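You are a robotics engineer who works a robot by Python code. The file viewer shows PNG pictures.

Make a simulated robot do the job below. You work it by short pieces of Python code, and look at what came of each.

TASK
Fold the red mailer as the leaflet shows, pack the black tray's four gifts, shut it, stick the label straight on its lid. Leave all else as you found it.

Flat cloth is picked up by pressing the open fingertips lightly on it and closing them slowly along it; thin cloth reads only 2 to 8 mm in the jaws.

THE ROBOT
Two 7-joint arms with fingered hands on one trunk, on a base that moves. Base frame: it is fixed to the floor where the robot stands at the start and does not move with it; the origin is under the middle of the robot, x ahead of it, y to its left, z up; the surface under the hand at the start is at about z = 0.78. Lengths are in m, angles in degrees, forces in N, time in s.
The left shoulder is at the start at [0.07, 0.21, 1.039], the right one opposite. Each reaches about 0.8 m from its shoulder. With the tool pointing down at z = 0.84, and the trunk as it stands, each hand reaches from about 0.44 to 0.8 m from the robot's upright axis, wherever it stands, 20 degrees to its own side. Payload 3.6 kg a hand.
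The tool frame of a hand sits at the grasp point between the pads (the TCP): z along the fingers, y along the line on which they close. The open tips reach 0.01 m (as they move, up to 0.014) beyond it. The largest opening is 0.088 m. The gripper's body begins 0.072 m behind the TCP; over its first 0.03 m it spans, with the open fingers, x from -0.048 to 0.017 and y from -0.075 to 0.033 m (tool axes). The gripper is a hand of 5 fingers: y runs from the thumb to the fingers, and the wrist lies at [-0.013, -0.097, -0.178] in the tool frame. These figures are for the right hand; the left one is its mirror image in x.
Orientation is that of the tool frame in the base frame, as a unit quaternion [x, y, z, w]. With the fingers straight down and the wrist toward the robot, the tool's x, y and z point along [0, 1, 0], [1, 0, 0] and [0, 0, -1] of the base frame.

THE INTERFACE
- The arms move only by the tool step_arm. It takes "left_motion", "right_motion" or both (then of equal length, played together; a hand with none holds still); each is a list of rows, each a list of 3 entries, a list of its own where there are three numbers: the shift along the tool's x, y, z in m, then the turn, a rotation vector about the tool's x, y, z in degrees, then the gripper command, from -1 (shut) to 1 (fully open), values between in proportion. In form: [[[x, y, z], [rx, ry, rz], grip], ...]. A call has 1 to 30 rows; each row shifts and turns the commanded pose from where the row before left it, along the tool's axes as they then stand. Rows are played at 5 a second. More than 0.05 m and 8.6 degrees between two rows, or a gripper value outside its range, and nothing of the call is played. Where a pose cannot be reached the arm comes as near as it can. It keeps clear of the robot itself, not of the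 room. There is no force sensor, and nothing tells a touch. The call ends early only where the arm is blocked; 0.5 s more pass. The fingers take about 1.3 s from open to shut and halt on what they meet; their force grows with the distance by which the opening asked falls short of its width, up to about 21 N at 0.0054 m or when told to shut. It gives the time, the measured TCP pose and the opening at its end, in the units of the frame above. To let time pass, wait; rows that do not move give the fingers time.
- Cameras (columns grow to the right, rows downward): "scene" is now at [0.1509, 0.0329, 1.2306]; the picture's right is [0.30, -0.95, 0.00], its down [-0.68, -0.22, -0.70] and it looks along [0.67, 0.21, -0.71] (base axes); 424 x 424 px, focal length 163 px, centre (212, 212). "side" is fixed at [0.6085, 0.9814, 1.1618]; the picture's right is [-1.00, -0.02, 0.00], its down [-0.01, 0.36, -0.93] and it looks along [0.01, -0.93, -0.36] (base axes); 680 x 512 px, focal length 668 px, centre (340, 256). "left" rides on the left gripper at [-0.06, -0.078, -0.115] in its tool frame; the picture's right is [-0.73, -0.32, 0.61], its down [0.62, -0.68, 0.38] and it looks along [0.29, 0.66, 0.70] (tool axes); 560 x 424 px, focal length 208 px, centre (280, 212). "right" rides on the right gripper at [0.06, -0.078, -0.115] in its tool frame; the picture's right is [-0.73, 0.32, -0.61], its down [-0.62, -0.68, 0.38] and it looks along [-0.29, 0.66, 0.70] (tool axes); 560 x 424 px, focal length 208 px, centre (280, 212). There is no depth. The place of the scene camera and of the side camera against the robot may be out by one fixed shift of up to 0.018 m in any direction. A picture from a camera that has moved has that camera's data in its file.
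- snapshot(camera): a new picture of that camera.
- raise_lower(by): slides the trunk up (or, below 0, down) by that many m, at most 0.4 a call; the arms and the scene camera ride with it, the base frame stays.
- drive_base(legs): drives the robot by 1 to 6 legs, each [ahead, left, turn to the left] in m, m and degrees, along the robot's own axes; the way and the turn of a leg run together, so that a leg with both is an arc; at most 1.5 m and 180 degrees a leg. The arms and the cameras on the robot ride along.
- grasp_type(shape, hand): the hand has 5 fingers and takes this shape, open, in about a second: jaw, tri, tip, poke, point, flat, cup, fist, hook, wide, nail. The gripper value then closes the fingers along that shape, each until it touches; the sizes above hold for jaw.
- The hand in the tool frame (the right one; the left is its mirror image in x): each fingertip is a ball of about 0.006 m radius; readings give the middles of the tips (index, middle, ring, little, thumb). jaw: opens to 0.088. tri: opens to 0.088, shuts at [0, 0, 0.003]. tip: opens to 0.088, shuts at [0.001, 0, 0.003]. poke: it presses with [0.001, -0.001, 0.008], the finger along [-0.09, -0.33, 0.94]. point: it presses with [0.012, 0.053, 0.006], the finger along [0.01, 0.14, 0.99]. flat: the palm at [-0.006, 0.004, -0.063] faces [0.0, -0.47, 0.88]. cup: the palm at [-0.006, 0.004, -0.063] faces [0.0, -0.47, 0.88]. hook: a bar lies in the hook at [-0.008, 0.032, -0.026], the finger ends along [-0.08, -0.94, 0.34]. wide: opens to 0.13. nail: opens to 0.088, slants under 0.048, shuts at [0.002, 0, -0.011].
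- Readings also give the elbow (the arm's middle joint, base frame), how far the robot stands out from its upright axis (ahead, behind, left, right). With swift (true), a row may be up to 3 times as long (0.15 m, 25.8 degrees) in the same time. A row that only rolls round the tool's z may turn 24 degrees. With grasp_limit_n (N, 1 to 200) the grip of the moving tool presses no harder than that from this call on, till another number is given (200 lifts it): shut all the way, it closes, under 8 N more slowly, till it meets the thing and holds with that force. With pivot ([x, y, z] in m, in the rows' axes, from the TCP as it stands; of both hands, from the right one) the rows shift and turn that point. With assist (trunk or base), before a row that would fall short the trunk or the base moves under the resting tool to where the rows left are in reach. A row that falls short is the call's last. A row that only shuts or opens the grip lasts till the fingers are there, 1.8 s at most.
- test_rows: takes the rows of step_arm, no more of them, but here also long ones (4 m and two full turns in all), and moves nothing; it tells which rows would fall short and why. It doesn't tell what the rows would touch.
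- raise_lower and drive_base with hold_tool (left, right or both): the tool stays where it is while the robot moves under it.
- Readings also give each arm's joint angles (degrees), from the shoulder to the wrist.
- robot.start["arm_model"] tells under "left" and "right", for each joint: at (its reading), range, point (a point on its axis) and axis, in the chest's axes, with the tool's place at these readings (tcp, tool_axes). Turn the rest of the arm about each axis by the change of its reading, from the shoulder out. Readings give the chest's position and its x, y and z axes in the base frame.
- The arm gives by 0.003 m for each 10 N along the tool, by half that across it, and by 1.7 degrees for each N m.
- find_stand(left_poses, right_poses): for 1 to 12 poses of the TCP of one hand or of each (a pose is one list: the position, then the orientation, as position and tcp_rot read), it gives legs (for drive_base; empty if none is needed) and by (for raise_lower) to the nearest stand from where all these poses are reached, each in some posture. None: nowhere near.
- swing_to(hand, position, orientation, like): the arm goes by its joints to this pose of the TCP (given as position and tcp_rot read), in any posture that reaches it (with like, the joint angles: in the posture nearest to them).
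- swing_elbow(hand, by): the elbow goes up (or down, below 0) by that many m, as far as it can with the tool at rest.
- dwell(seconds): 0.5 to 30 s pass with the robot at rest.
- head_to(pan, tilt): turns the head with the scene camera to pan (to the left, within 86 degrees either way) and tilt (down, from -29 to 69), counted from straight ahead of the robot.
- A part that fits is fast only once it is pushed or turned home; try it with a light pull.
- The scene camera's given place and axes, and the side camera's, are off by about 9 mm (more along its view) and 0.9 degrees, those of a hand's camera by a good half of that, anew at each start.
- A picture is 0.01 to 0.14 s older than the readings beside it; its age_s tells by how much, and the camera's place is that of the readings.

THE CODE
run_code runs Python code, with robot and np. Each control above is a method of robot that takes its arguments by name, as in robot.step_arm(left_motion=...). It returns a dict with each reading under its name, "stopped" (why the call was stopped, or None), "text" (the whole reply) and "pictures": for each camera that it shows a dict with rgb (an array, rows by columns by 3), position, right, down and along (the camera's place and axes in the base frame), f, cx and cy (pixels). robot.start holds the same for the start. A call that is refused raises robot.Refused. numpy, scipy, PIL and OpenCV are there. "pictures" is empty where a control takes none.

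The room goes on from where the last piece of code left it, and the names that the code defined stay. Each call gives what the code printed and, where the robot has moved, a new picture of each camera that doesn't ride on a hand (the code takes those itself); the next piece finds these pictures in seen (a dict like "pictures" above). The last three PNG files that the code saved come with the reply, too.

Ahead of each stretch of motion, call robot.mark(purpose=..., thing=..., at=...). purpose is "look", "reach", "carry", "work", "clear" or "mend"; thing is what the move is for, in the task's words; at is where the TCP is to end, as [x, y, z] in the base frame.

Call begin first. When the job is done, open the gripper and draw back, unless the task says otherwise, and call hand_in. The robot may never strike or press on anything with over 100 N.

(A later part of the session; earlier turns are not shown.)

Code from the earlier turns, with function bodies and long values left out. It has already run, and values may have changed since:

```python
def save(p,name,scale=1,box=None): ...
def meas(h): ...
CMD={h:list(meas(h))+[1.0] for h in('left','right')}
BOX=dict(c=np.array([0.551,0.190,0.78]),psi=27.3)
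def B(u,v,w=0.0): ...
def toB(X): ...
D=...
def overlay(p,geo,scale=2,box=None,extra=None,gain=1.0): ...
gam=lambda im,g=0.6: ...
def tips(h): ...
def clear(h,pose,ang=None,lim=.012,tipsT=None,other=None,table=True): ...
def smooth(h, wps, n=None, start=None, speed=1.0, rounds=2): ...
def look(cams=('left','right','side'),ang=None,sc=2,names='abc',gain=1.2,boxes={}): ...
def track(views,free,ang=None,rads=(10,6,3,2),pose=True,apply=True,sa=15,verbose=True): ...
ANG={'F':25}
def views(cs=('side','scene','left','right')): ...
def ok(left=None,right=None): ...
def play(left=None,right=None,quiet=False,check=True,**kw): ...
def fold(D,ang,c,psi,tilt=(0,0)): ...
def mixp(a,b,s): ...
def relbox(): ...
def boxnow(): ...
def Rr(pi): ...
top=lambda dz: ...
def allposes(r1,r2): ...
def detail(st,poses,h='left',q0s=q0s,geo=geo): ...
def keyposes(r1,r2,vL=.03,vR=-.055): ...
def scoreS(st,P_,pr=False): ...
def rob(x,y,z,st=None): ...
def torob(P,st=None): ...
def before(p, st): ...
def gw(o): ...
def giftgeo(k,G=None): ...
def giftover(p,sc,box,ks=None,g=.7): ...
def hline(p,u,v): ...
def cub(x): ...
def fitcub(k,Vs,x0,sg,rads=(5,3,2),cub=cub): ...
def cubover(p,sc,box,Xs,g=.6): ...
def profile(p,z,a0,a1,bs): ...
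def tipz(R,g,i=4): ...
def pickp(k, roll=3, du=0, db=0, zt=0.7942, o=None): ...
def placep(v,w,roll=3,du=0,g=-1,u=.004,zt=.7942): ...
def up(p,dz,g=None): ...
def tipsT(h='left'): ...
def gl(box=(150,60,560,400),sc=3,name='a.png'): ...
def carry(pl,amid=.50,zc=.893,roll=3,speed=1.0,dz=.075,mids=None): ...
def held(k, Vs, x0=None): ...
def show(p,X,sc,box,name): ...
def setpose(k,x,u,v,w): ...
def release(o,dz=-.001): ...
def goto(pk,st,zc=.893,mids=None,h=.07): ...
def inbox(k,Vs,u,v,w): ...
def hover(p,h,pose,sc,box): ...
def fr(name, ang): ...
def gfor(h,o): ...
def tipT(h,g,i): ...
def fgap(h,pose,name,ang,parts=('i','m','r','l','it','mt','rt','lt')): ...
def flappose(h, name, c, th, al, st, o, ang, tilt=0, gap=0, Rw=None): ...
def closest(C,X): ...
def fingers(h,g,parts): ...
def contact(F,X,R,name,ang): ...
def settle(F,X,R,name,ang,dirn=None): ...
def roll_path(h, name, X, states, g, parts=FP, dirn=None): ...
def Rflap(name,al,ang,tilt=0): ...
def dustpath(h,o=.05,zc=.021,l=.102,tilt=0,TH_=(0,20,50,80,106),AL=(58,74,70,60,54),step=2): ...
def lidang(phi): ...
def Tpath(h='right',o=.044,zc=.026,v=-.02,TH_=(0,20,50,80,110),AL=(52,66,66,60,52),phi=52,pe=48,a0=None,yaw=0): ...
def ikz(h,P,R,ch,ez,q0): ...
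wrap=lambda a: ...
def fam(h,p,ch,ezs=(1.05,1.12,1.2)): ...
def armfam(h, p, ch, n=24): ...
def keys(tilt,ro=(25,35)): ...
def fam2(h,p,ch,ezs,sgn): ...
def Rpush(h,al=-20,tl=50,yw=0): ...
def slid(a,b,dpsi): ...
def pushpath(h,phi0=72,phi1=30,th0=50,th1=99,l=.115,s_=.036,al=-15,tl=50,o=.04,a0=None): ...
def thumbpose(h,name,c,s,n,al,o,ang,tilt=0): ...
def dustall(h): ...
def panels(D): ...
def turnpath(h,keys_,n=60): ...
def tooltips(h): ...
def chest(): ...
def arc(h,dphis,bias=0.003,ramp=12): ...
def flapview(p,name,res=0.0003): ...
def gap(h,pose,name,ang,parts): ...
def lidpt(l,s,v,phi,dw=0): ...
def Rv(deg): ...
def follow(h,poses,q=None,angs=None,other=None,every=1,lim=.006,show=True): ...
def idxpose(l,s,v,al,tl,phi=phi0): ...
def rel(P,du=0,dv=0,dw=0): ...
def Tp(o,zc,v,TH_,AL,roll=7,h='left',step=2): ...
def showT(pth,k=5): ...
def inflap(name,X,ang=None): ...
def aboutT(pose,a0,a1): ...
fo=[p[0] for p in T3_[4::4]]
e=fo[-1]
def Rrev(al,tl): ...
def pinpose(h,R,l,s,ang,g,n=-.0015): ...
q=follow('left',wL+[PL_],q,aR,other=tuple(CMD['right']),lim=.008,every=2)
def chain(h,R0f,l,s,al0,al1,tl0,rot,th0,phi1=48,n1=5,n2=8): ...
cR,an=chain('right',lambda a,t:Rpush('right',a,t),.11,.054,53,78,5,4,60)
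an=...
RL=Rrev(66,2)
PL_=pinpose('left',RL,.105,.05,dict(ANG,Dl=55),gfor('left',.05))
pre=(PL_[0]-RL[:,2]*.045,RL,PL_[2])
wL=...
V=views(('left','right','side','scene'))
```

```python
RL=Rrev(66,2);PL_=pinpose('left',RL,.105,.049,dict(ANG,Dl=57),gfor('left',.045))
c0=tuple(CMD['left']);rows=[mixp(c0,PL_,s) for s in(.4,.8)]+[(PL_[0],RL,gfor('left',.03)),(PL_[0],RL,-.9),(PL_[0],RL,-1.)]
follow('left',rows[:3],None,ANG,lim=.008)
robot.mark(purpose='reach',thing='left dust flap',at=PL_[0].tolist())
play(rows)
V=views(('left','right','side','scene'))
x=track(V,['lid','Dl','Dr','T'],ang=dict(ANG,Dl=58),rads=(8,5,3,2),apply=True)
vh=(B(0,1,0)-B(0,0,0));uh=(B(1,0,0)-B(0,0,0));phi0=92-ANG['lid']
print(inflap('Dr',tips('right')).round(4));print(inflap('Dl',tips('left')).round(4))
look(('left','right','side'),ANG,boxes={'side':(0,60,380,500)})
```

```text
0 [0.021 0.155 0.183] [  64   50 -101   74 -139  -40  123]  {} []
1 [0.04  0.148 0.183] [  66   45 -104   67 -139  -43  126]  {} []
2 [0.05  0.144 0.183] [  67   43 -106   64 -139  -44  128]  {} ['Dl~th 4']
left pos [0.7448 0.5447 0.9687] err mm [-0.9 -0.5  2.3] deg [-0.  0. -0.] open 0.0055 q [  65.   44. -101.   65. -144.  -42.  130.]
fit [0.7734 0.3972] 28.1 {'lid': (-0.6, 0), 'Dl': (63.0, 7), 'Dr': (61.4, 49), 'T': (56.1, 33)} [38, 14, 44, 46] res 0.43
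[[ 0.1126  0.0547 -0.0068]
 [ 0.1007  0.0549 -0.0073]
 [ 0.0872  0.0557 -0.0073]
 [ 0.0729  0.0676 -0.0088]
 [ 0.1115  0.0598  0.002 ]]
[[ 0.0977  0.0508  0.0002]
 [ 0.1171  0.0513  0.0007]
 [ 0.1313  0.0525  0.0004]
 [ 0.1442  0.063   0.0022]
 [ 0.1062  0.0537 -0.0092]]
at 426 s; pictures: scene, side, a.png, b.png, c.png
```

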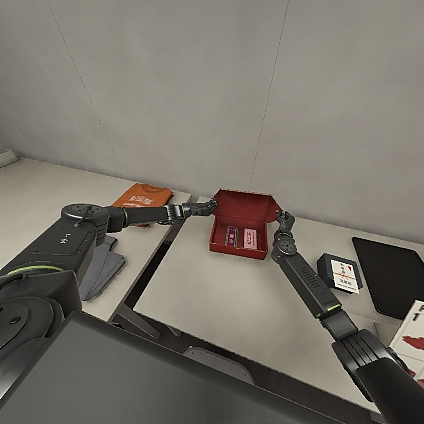

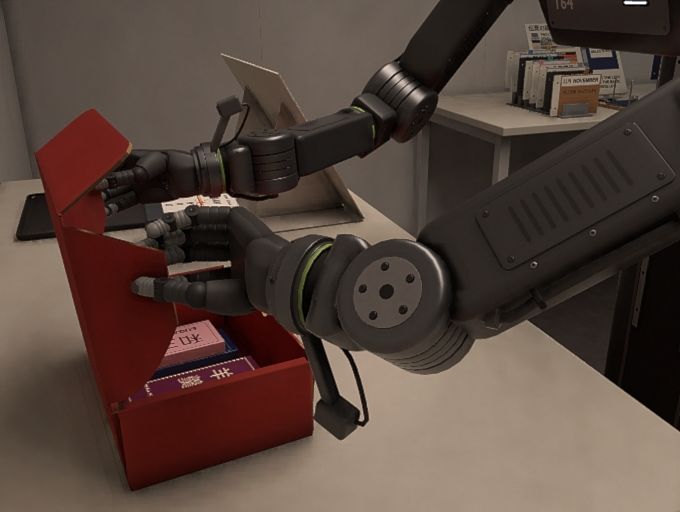

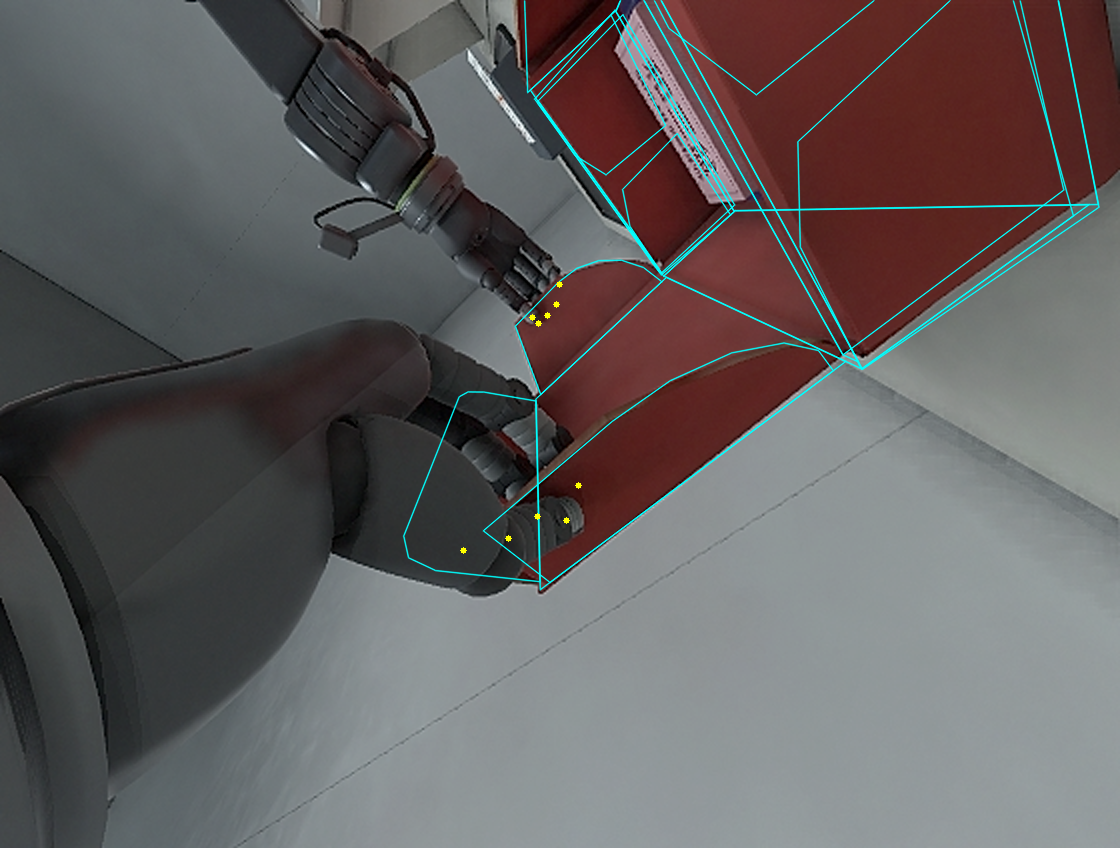

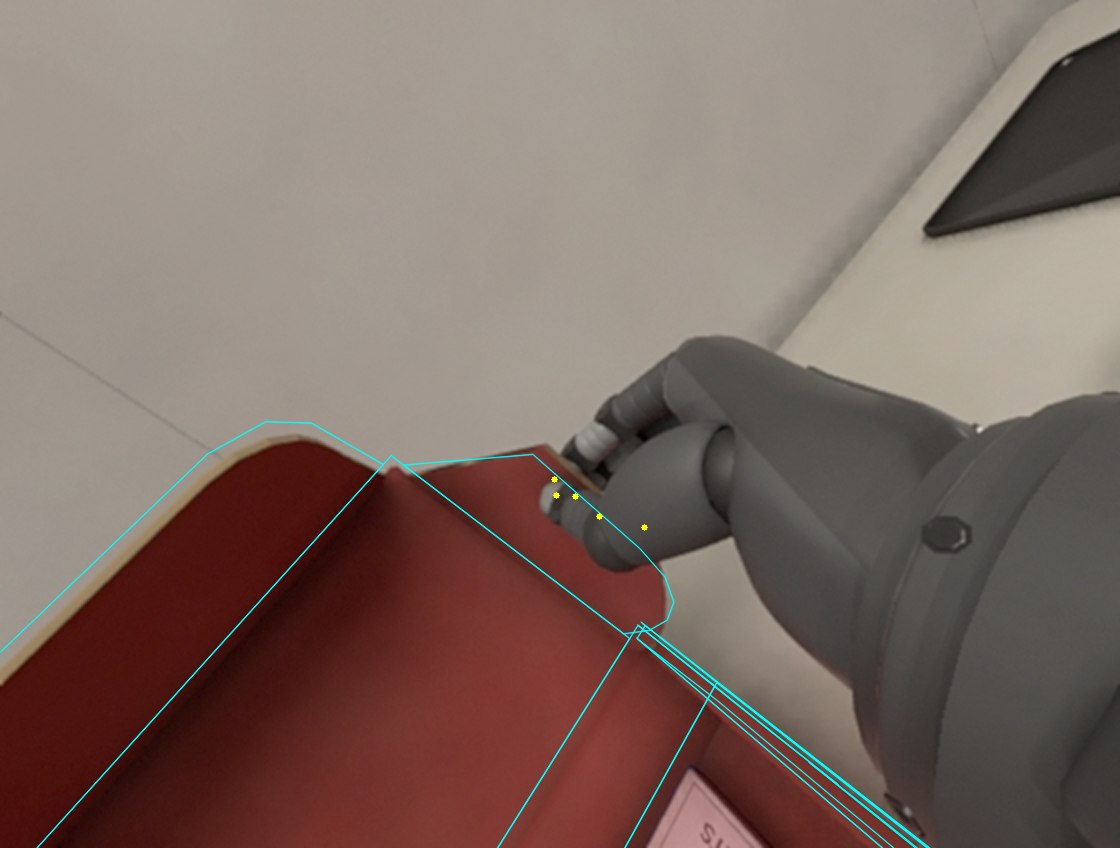

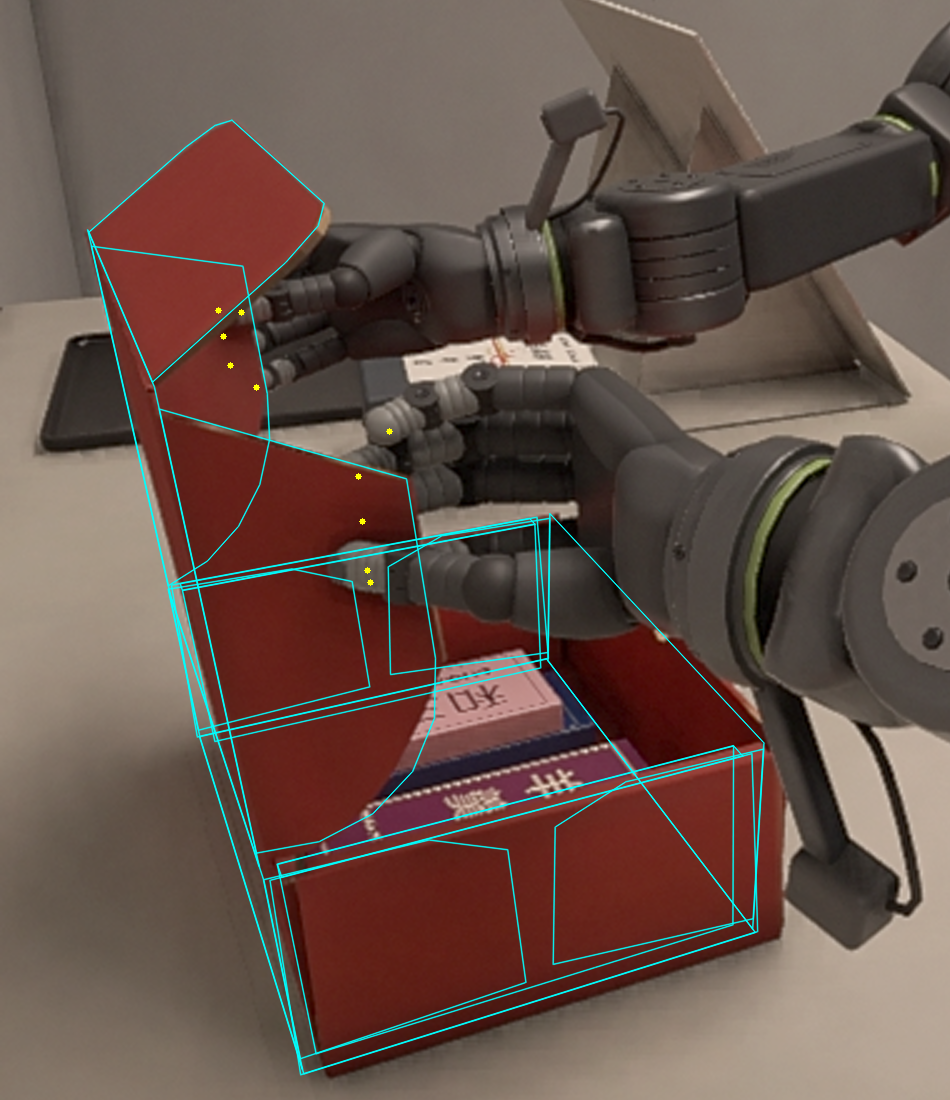

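```python
ps,pc=V[2],V[3]
obs=[(ps,(.0846,.1275,-.003),(329/2.5,60+1077/2.5)),(ps,(-.083,.1275,-.003),(781/2.5,60+936/2.5))]
BOX['c'][:2]=(0.7655,0.3945);BOX['psi']=28.2
for K0,l0 in((86,-2),(84,0),(88,-4.5)):
    x=track(V,['K','lid','Dl','Dr','T'],ang=dict(ANG,K=K0,lid=l0,Dl=60,Dr=61,T=58),rads=(4,3,2),apply=False)
q=dict(ps);q['rgb']=gam(ps['rgb'],.6)
save(overlay(q,fold(D,dict(ANG,K=88,lid=-4),BOX['c'],BOX['psi'])[0],5,(90,330,330,500)),'a.png')
q=dict(pc);q['rgb']=gam(pc['rgb'],.7)
save(overlay(q,fold(D,dict(ANG,K=88,lid=-4),BOX['c'],BOX['psi'])[0],10,(195,175,300,275)),'b.png')
```

```text
fit [0.7661 0.3932] 28.2 {'K': (81.8, 0), 'lid': (5.7, 0), 'Dl': (64.4, 9), 'Dr': (61.0, 48), 'T': (54.5, 33)} [42, 14, 48, 53] res 0.57
fit [0.766  0.3932] 28.2 {'K': (81.8, 0), 'lid': (5.7, 0), 'Dl': (64.3, 9), 'Dr': (61.0, 48), 'T': (54.6, 33)} [42, 14, 48, 53] res 0.56
fit [0.7661 0.3933] 28.2 {'K': (81.6, 0), 'lid': (5.9, 0), 'Dl': (65.0, 10), 'Dr': (61.2, 48), 'T': (54.4, 33)} [42, 14, 49, 53] res 0.57
at 426 s; pictures: a.png, b.png
```

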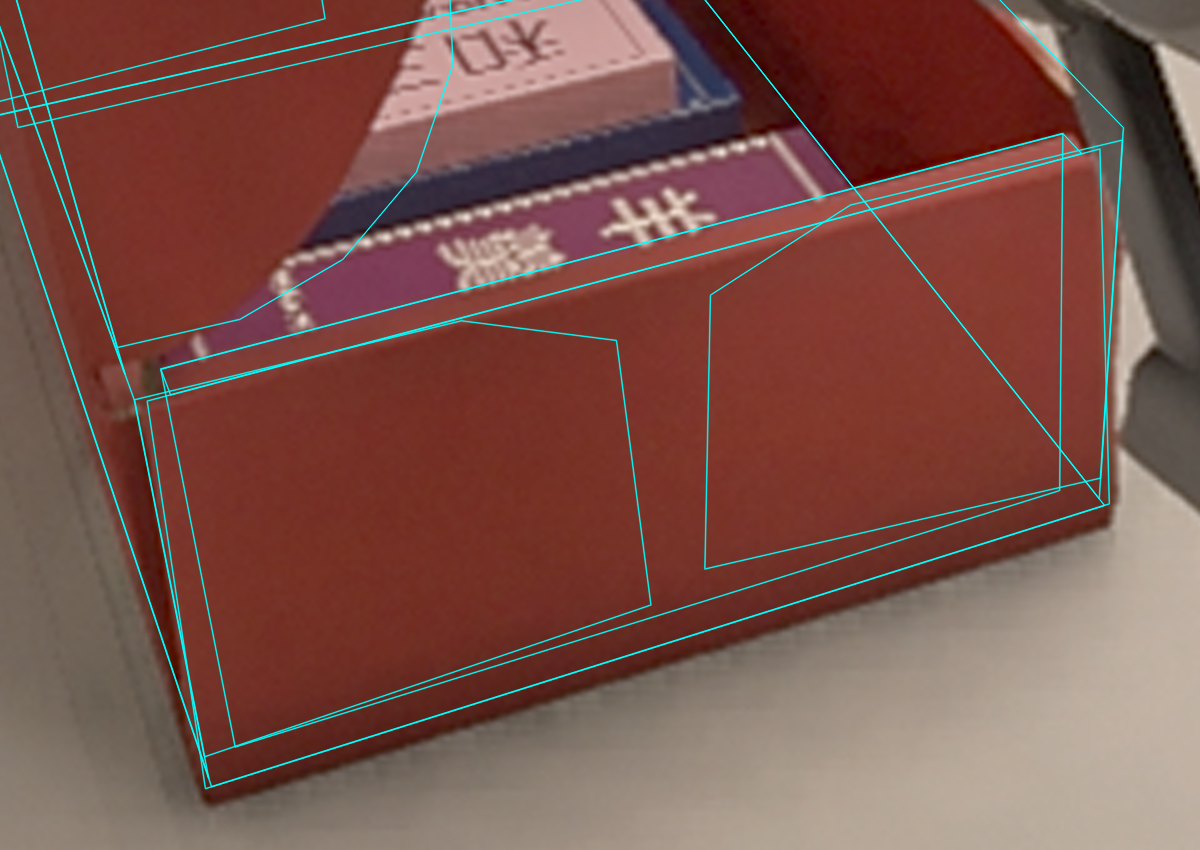

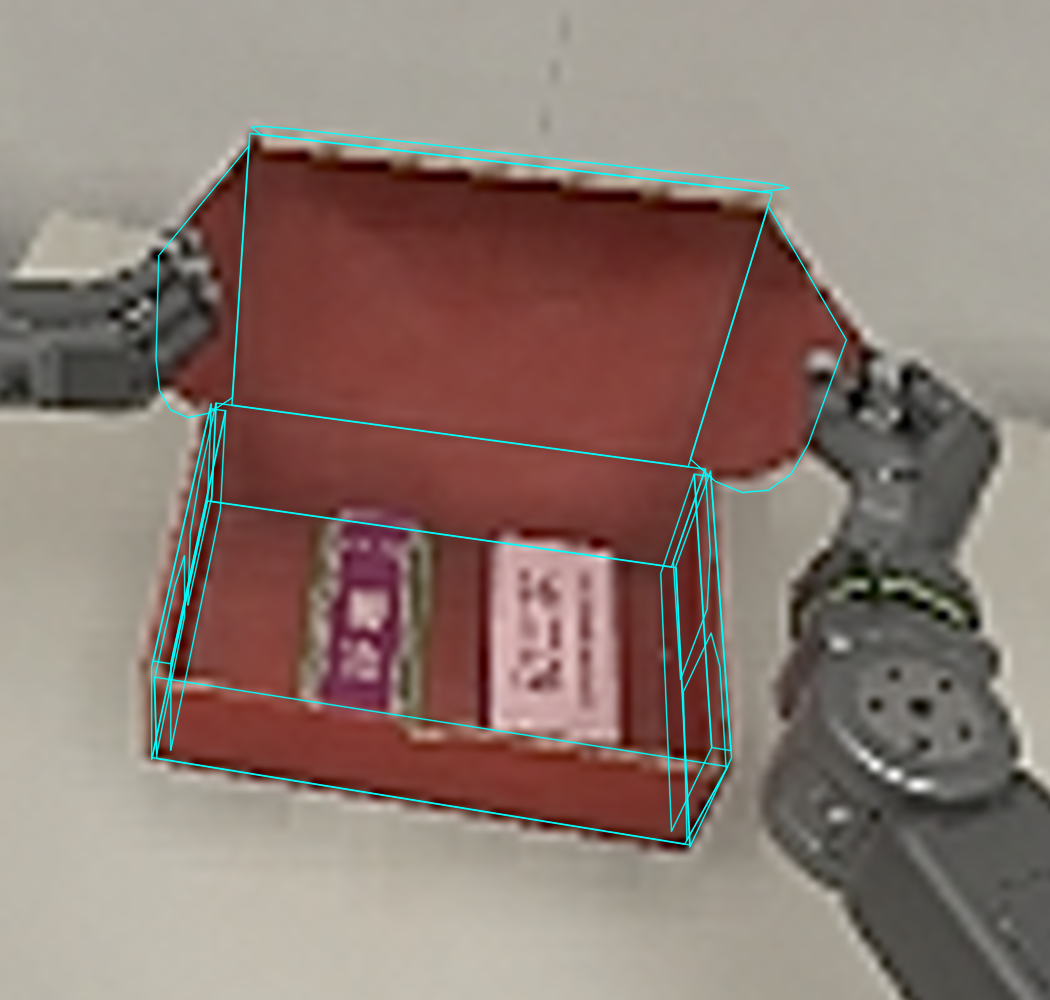

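```python
BOX['c'][:2]=(0.7660,0.3940);BOX['psi']=28.2;ANG.update(K=83,lid=4.5,Dl=61,Dr=61,T=56,F=88)
vh=(B(0,1,0)-B(0,0,0));uh=(B(1,0,0)-B(0,0,0))
PP={}
for h,name,s_ in(('left','Dl',1),('right','Dr',-1)):
    P,R,g=CMD[h];c=meas(h)[0]+R@[0,0,.003];l,s,n=inflap(name,c)[0];th=ANG[name]+np.degrees(np.arctan2(n+.0015,s));s=np.hypot(s,n+.0015)
    z=R[:,2];al=90-np.degrees(np.arctan2(-s_*z@vh,z@uh));PP[h]=(l,s,th,al);print(h,np.round(PP[h],4))
def both(K,phi,t,rot=0,dz=0,th1=100.5,al1=84):
    out={}
    for h,name in(('left','Dl'),('right','Dr')):
        l,s,th,al=PP[h];a=dict(ANG,K=K,lid=180-phi-K);a[name]=th+(th1-th)*t;al=al+(al1-al)*t
        R=Rv(rot)@(Rrev(al,2+3*t) if h=='left' else Rpush('right',al,5));p=pinpose(h,R,l,s,a,-1.);out[h]=(p[0]+[0,0,dz],R,-1.)
    return out
ph0=180-ANG['K']-ANG['lid']
seq=[both(83,ph0,t) for t in(.15,.35,.55,.75,.9,1)]+[both(88,89,1,dz=-.001),both(90,85,1,1,-.0015),both(90,80.5,1,2,-.0015),both(90,76,1,3,-.0015)]
L=[s['left'] for s in seq];Rr=[s['right'] for s in seq]
print(toB(CMD['left'][0]).round(4),toB(both(83,ph0,0)['left'][0]).round(4),toB(CMD['right'][0]).round(4),toB(both(83,ph0,0)['right'][0]).round(4))
follow('left',L,None,every=3);follow('right',Rr,None,every=3);print(ok(L,Rr))
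```

```text
left [ 0.109   0.0482 58.1869 65.8087]
right [ 0.111   0.053  63.7166 61.0885]
[0.0536 0.1428 0.1829] [0.0526 0.1428 0.1852] [ 0.0474 -0.1414  0.1869] [ 0.0462 -0.1411  0.1876]
0 [0.05  0.138 0.185] [  64   45 -100   69 -139  -38  125]  {} 
3 [0.044 0.117 0.186] [  52   46  -81   81 -124  -19  101]  {} 
6 [0.032 0.108 0.182] [  36   42  -59   87 -117   -8   83]  {} 
9 [0.006 0.108 0.168] [  30   42  -57   89 -118  -11   79]  {} 
0 [ 0.044 -0.136  0.188] [ 30  14 -45  75 125  41  -6]  {} 
3 [ 0.04  -0.116  0.188] [ 29   3 -42  70 116  56  -6]  {} 
6 [ 0.027 -0.107  0.184] [ 26  -3 -37  68 108  60  -6]  {} 
9 [ 0.001 -0.107  0.169] [ 21  -3 -37  70 101  60  -1]  {} 
OK
at 426 s; pictures: scene, side
```

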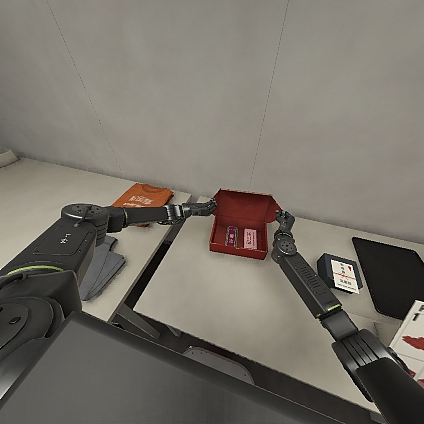

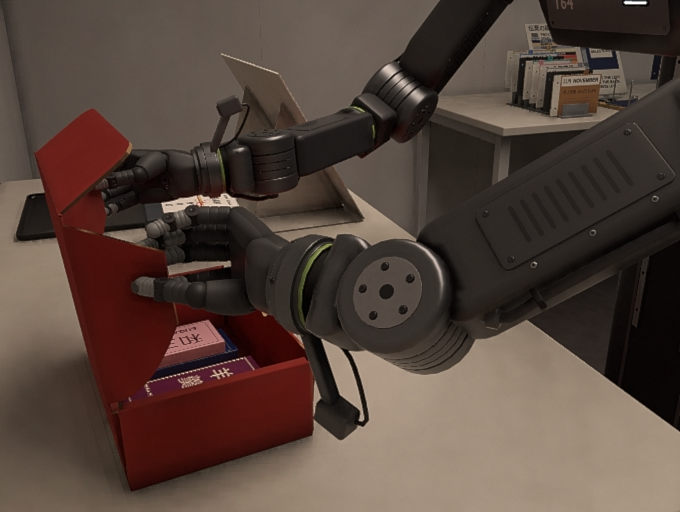

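```python
L=[(p[0]-[0,0,.001],p[1],p[2]) for p in L]
robot.mark(purpose='work',thing='lid dust flaps and lid',at=L[-1][0].tolist())
play(L,Rr)
a0=dict(ANG,K=89,lid=15,Dl=100,Dr=100)
V=views(('left','right','side','scene'))
x=track(V,['K','lid','Dl','Dr','T'],ang=a0,apply=False)
look(('left','right','side'),a0,boxes={'side':(0,60,380,500)})
```

```text
left pos [0.7203 0.4937 0.9511] err mm [0.  1.8 0.8] deg [0.1 0.  0.1] open 0.0047 q [  30.   42.  -57.   89. -118.  -11.   78.]
right pos [0.8173 0.3008 0.9542] err mm [-0.1  0.6  2.1] deg [ 0.  -0.3  0. ] open 0.006 q [ 25.   2. -46.  70. 110.  66.   1.]
fit [0.754  0.3921] 29.1 {'K': (85.9, 0), 'lid': (14.9, 0), 'Dl': (101.8, 12), 'Dr': (104.8, 25), 'T': (58.1, 73)} [25, 7, 46, 56] res 0.29
at 428 s; pictures: scene, side, a.png, b.png, c.png
```

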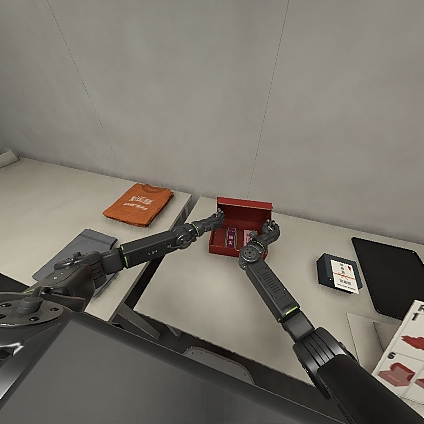

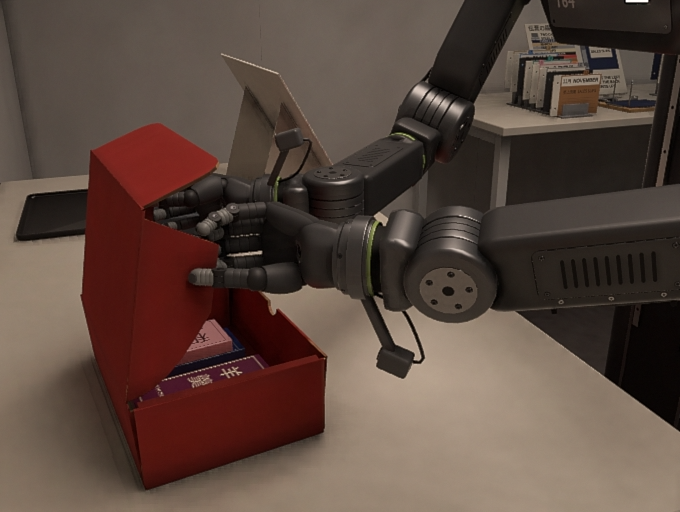

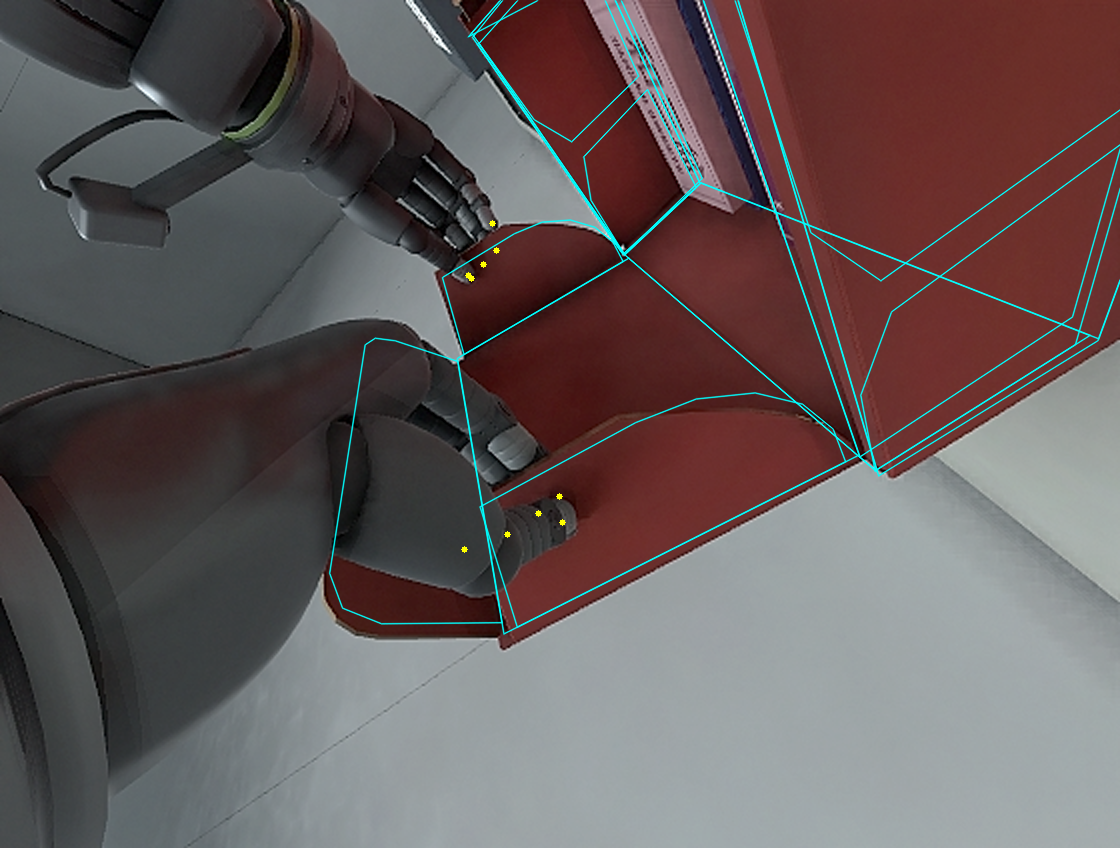

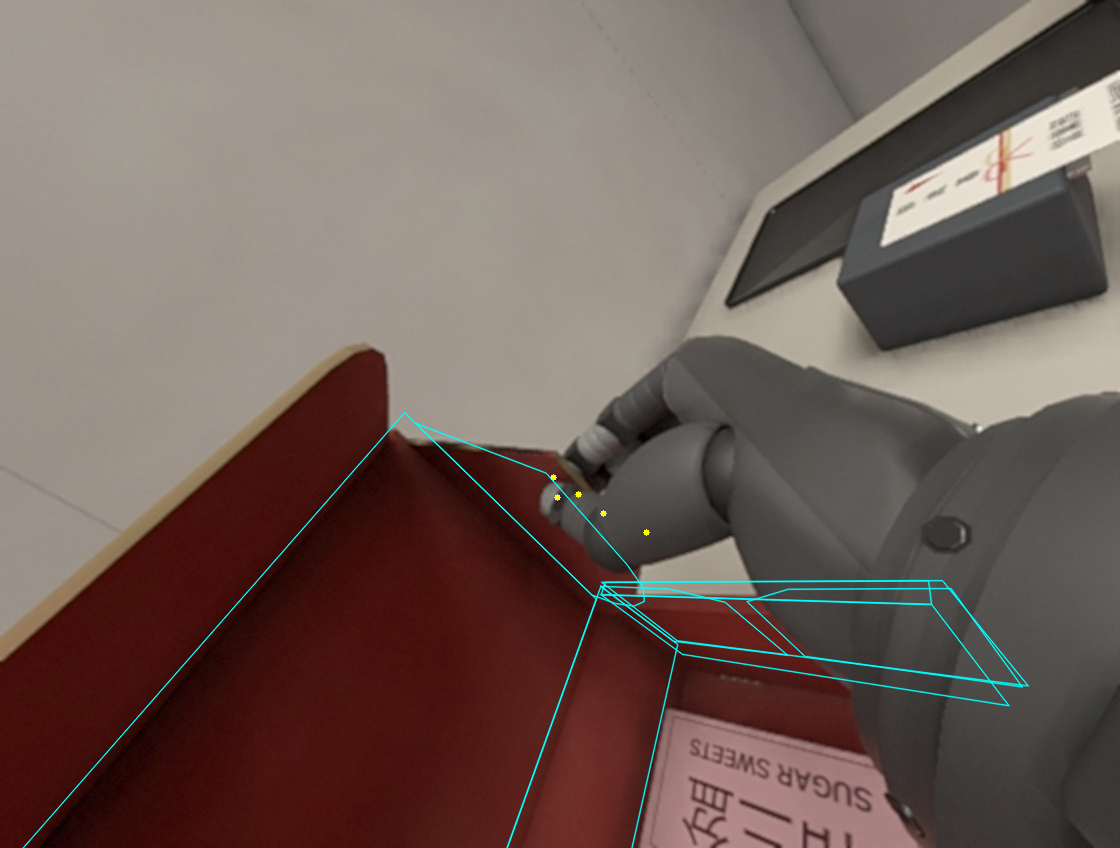

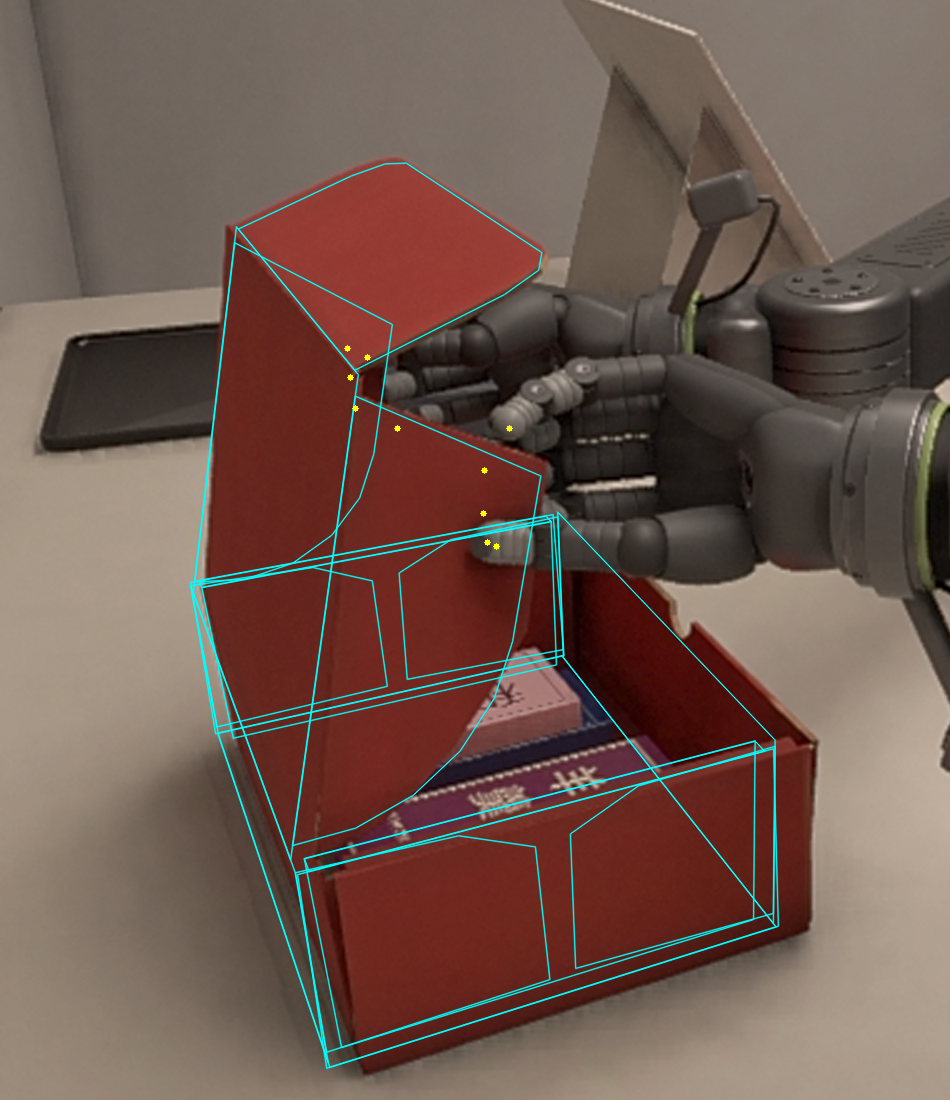

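```python
x=track(V,['K','lid','Dl','Dr','T'],ang=dict(ANG,K=86,lid=15,Dl=101,Dr=101,T=58),rads=(12,8,5,3,2),apply=True)
x=track(V,['K','lid','Dl','Dr','T'],rads=(4,3,2),apply=True)
vh=(B(0,1,0)-B(0,0,0));uh=(B(1,0,0)-B(0,0,0))
for h,name in(('left','Dl'),('right','Dr')): print(inflap(name,tips(h)).round(4),toB(meas(h)[0]).round(4))
look(('left','right','scene'),ANG,boxes={'scene':(195,180,295,280)})
```

```text
fit [0.7532 0.3917] 28.9 {'K': (85.0, 0), 'lid': (15.9, 0), 'Dl': (107.7, 12), 'Dr': (104.8, 27), 'T': (57.8, 73)} [28, 8, 45, 56] res 0.29
fit [0.7533 0.3918] 28.9 {'K': (85.0, 0), 'lid': (15.9, 0), 'Dl': (107.7, 12), 'Dr': (104.8, 26), 'T': (57.8, 73)} [27, 8, 45, 56] res 0.29
[[ 0.1024  0.0511  0.0002]
 [ 0.1124  0.0488  0.0009]
 [ 0.1269  0.0476  0.0008]
 [ 0.1413  0.0533 -0.0023]
 [ 0.1045  0.0477 -0.0095]] [0.0204 0.1052 0.1676]
[[ 0.1113  0.0486 -0.0169]
 [ 0.098   0.0508 -0.0191]
 [ 0.0841  0.0537 -0.0202]
 [ 0.0765  0.0721 -0.0211]
 [ 0.11    0.0571 -0.0095]] [ 0.0121 -0.1106  0.1707]
at 428 s; pictures: a.png, b.png, c.png
```

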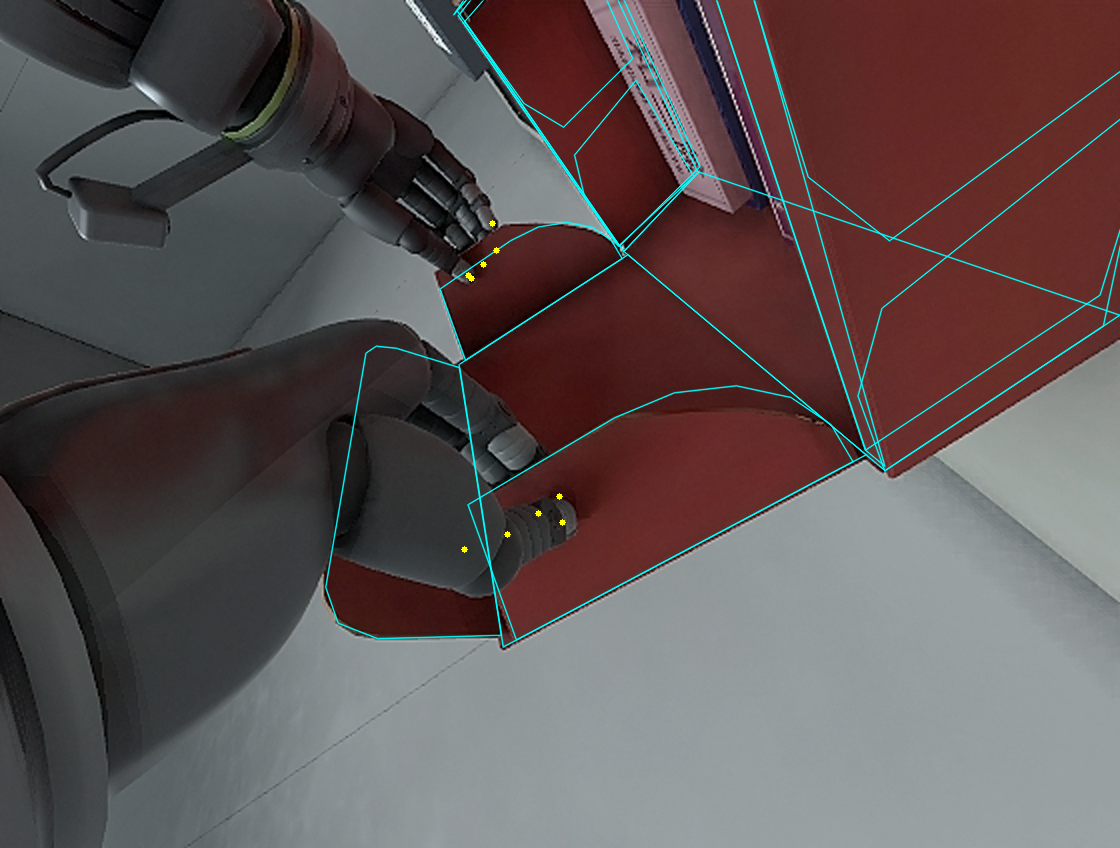

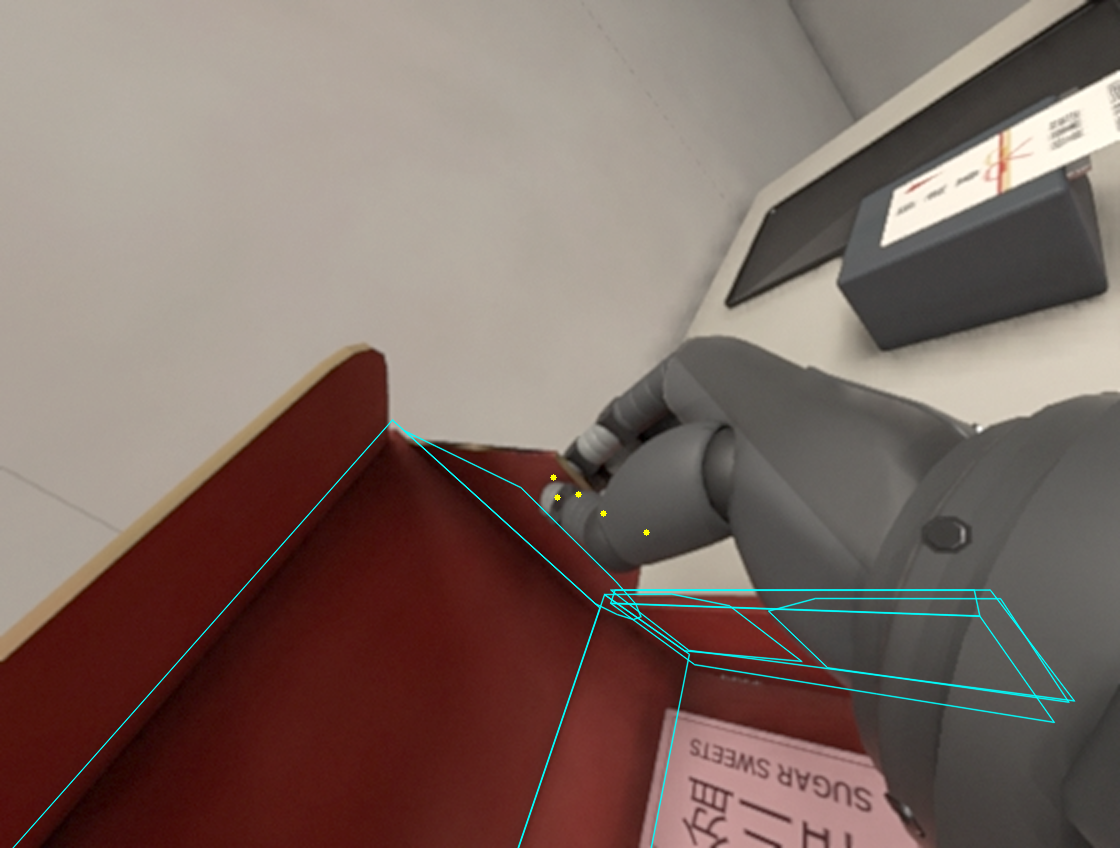

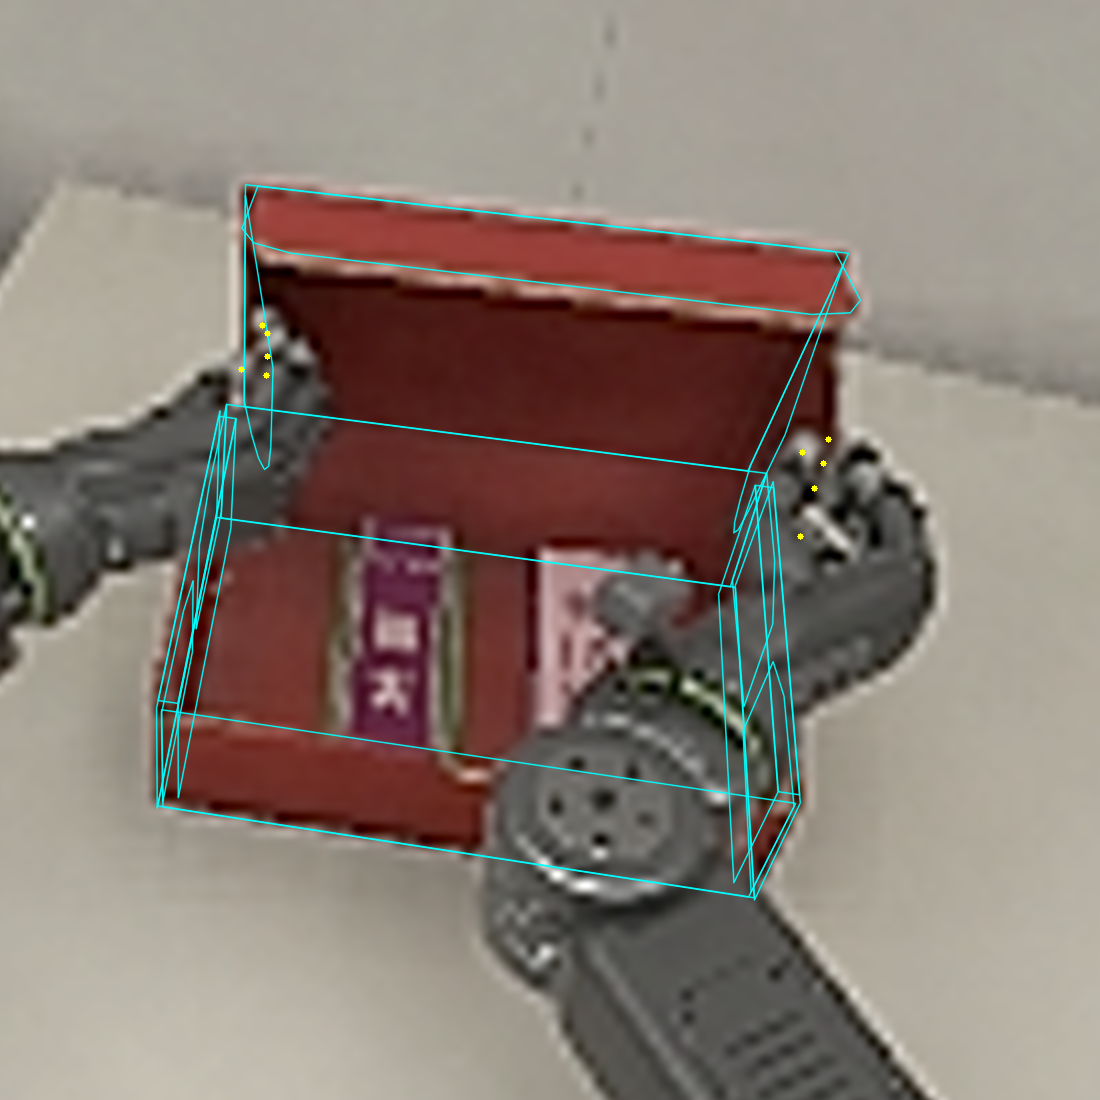

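```python
ANG.update(Dl=103,Dr=92)
def arcpin(h,ds,dv,rot=5,bias=.001,K=86):
    P,R,g=CMD[h];c=P+R@[0,0,.003];cb=toB(c);hu,hw=D['b']+D['hb']*np.cos(np.radians(K)),D['hb'];r=np.hypot(cb[0]-hu,cb[2]-hw);a=np.degrees(np.arctan2(cb[2]-hw,hu-cb[0]));out=[]
    for d in ds:
        aa=np.radians(a-d);R2=Rv(rot*d/ds[-1])@R;out.append((B(hu-r*np.cos(aa),cb[1]+dv*min(1,(d+2)/5),hw+r*np.sin(aa)-bias)-R2@[0,0,.003],R2,g))
    return out
ds=[1,3.5,7,11,15,19,23,26,27.5]
L=arcpin('left',ds,-.0005,rot=8);Rr=arcpin('right',ds,.005,rot=3)
an=[dict(ANG,lid=ANG['lid']+d,Dr=97) for d in ds]
follow('left',L,None,an,other=Rr,every=4,lim=.008);follow('right',Rr,None,an,every=4,lim=.008);print(ok(L,Rr))
```

```text
0 [0.018 0.103 0.165] [  30   42  -58   88 -118  -13   78]  {} ['Dl~tht -4']
4 [-0.002  0.103  0.146] [  27   41  -60   87 -121  -20   77]  {} ['Dl~tht -4']
8 [-0.016  0.103  0.125] [  26   40  -63   83 -125  -27   77]  {'table': [0.039, 0.077]} ['Dl~tht -4']
0 [ 0.01  -0.108  0.166] [ 21  -3 -37  69 101  60   0]  {} ['Dr~it -3']
4 [-0.01  -0.106  0.146] [ 18  -3 -37  68  95  60   6]  {} ['Dr~it -5']
8 [-0.023 -0.106  0.124] [ 16  -4 -37  65  89  60  13]  {} ['F~l 1', 'eFr~l 2', 'Sr~l 1', 'Rr~l 1', 'Ir~lt 4', 'Dr~it -5']
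OK
at 428 s; pictures: scene, side
```

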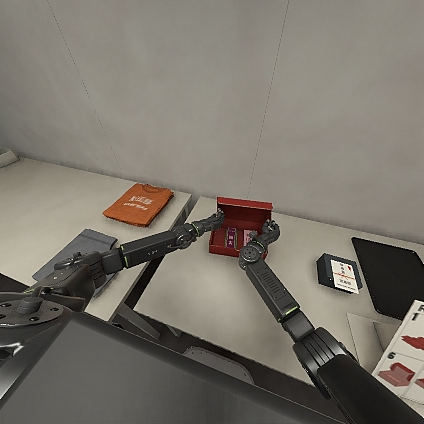

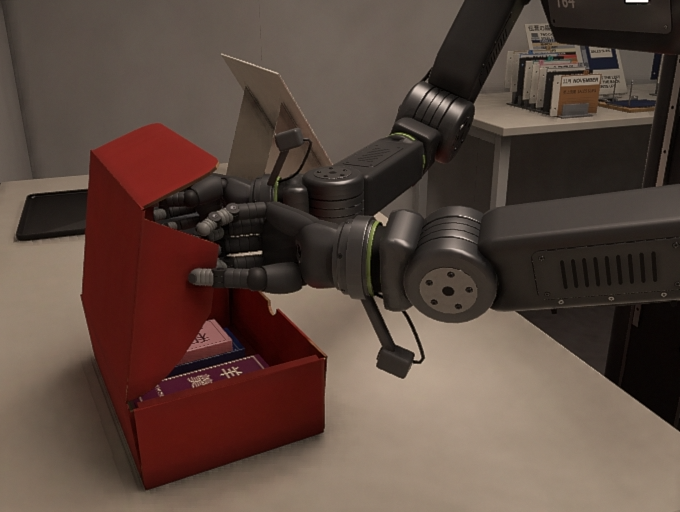

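```python
ds=[1,3.5,7,11,15,19,23,25.5]
L=arcpin('left',ds,-.0005,rot=8);Rr=arcpin('right',ds,.005,rot=-2)
print(clear('right',Rr[-1],dict(ANG,lid=ANG['lid']+25.5,Dr=97),lim=.012,table=False))
robot.mark(purpose='work',thing='mailer lid',at=L[-1][0].tolist())
play(L,Rr)
ANG.update(lid=ANG['lid']+25.5,Dr=97)
V=views(('left','right','side','scene'))
x=track(V,['K','lid','T'],apply=False)
look(('left','right','side'),ANG,boxes={'side':(40,100,420,500)})
```

```text
['F~l 9', 'eFr~l 11', 'Sr~l 9', 'Rr~lt 8', 'Ir~lt 9', 'Dr~it -5']
left pos [0.6904 0.4766 0.9132] err mm [-1.   1.2  0.9] deg [ 0.1 -0.2  0.3] open 0.0047 q [  25.   40.  -60.   84. -126.  -26.   77.]
right pos [0.7844 0.2887 0.9124] err mm [-1.5  0.2  1.3] deg [ 0.1 -0.1 -0.4] open 0.0065 q [ 20.   3. -48.  71. 107.  68.   4.]
fit [0.7522 0.3912] 28.7 {'K': (85.4, 0), 'lid': (40.0, 0), 'T': (59.1, 85)} [26, 17, 49, 78] res 0.22
at 430 s; pictures: scene, side, a.png, b.png, c.png
```

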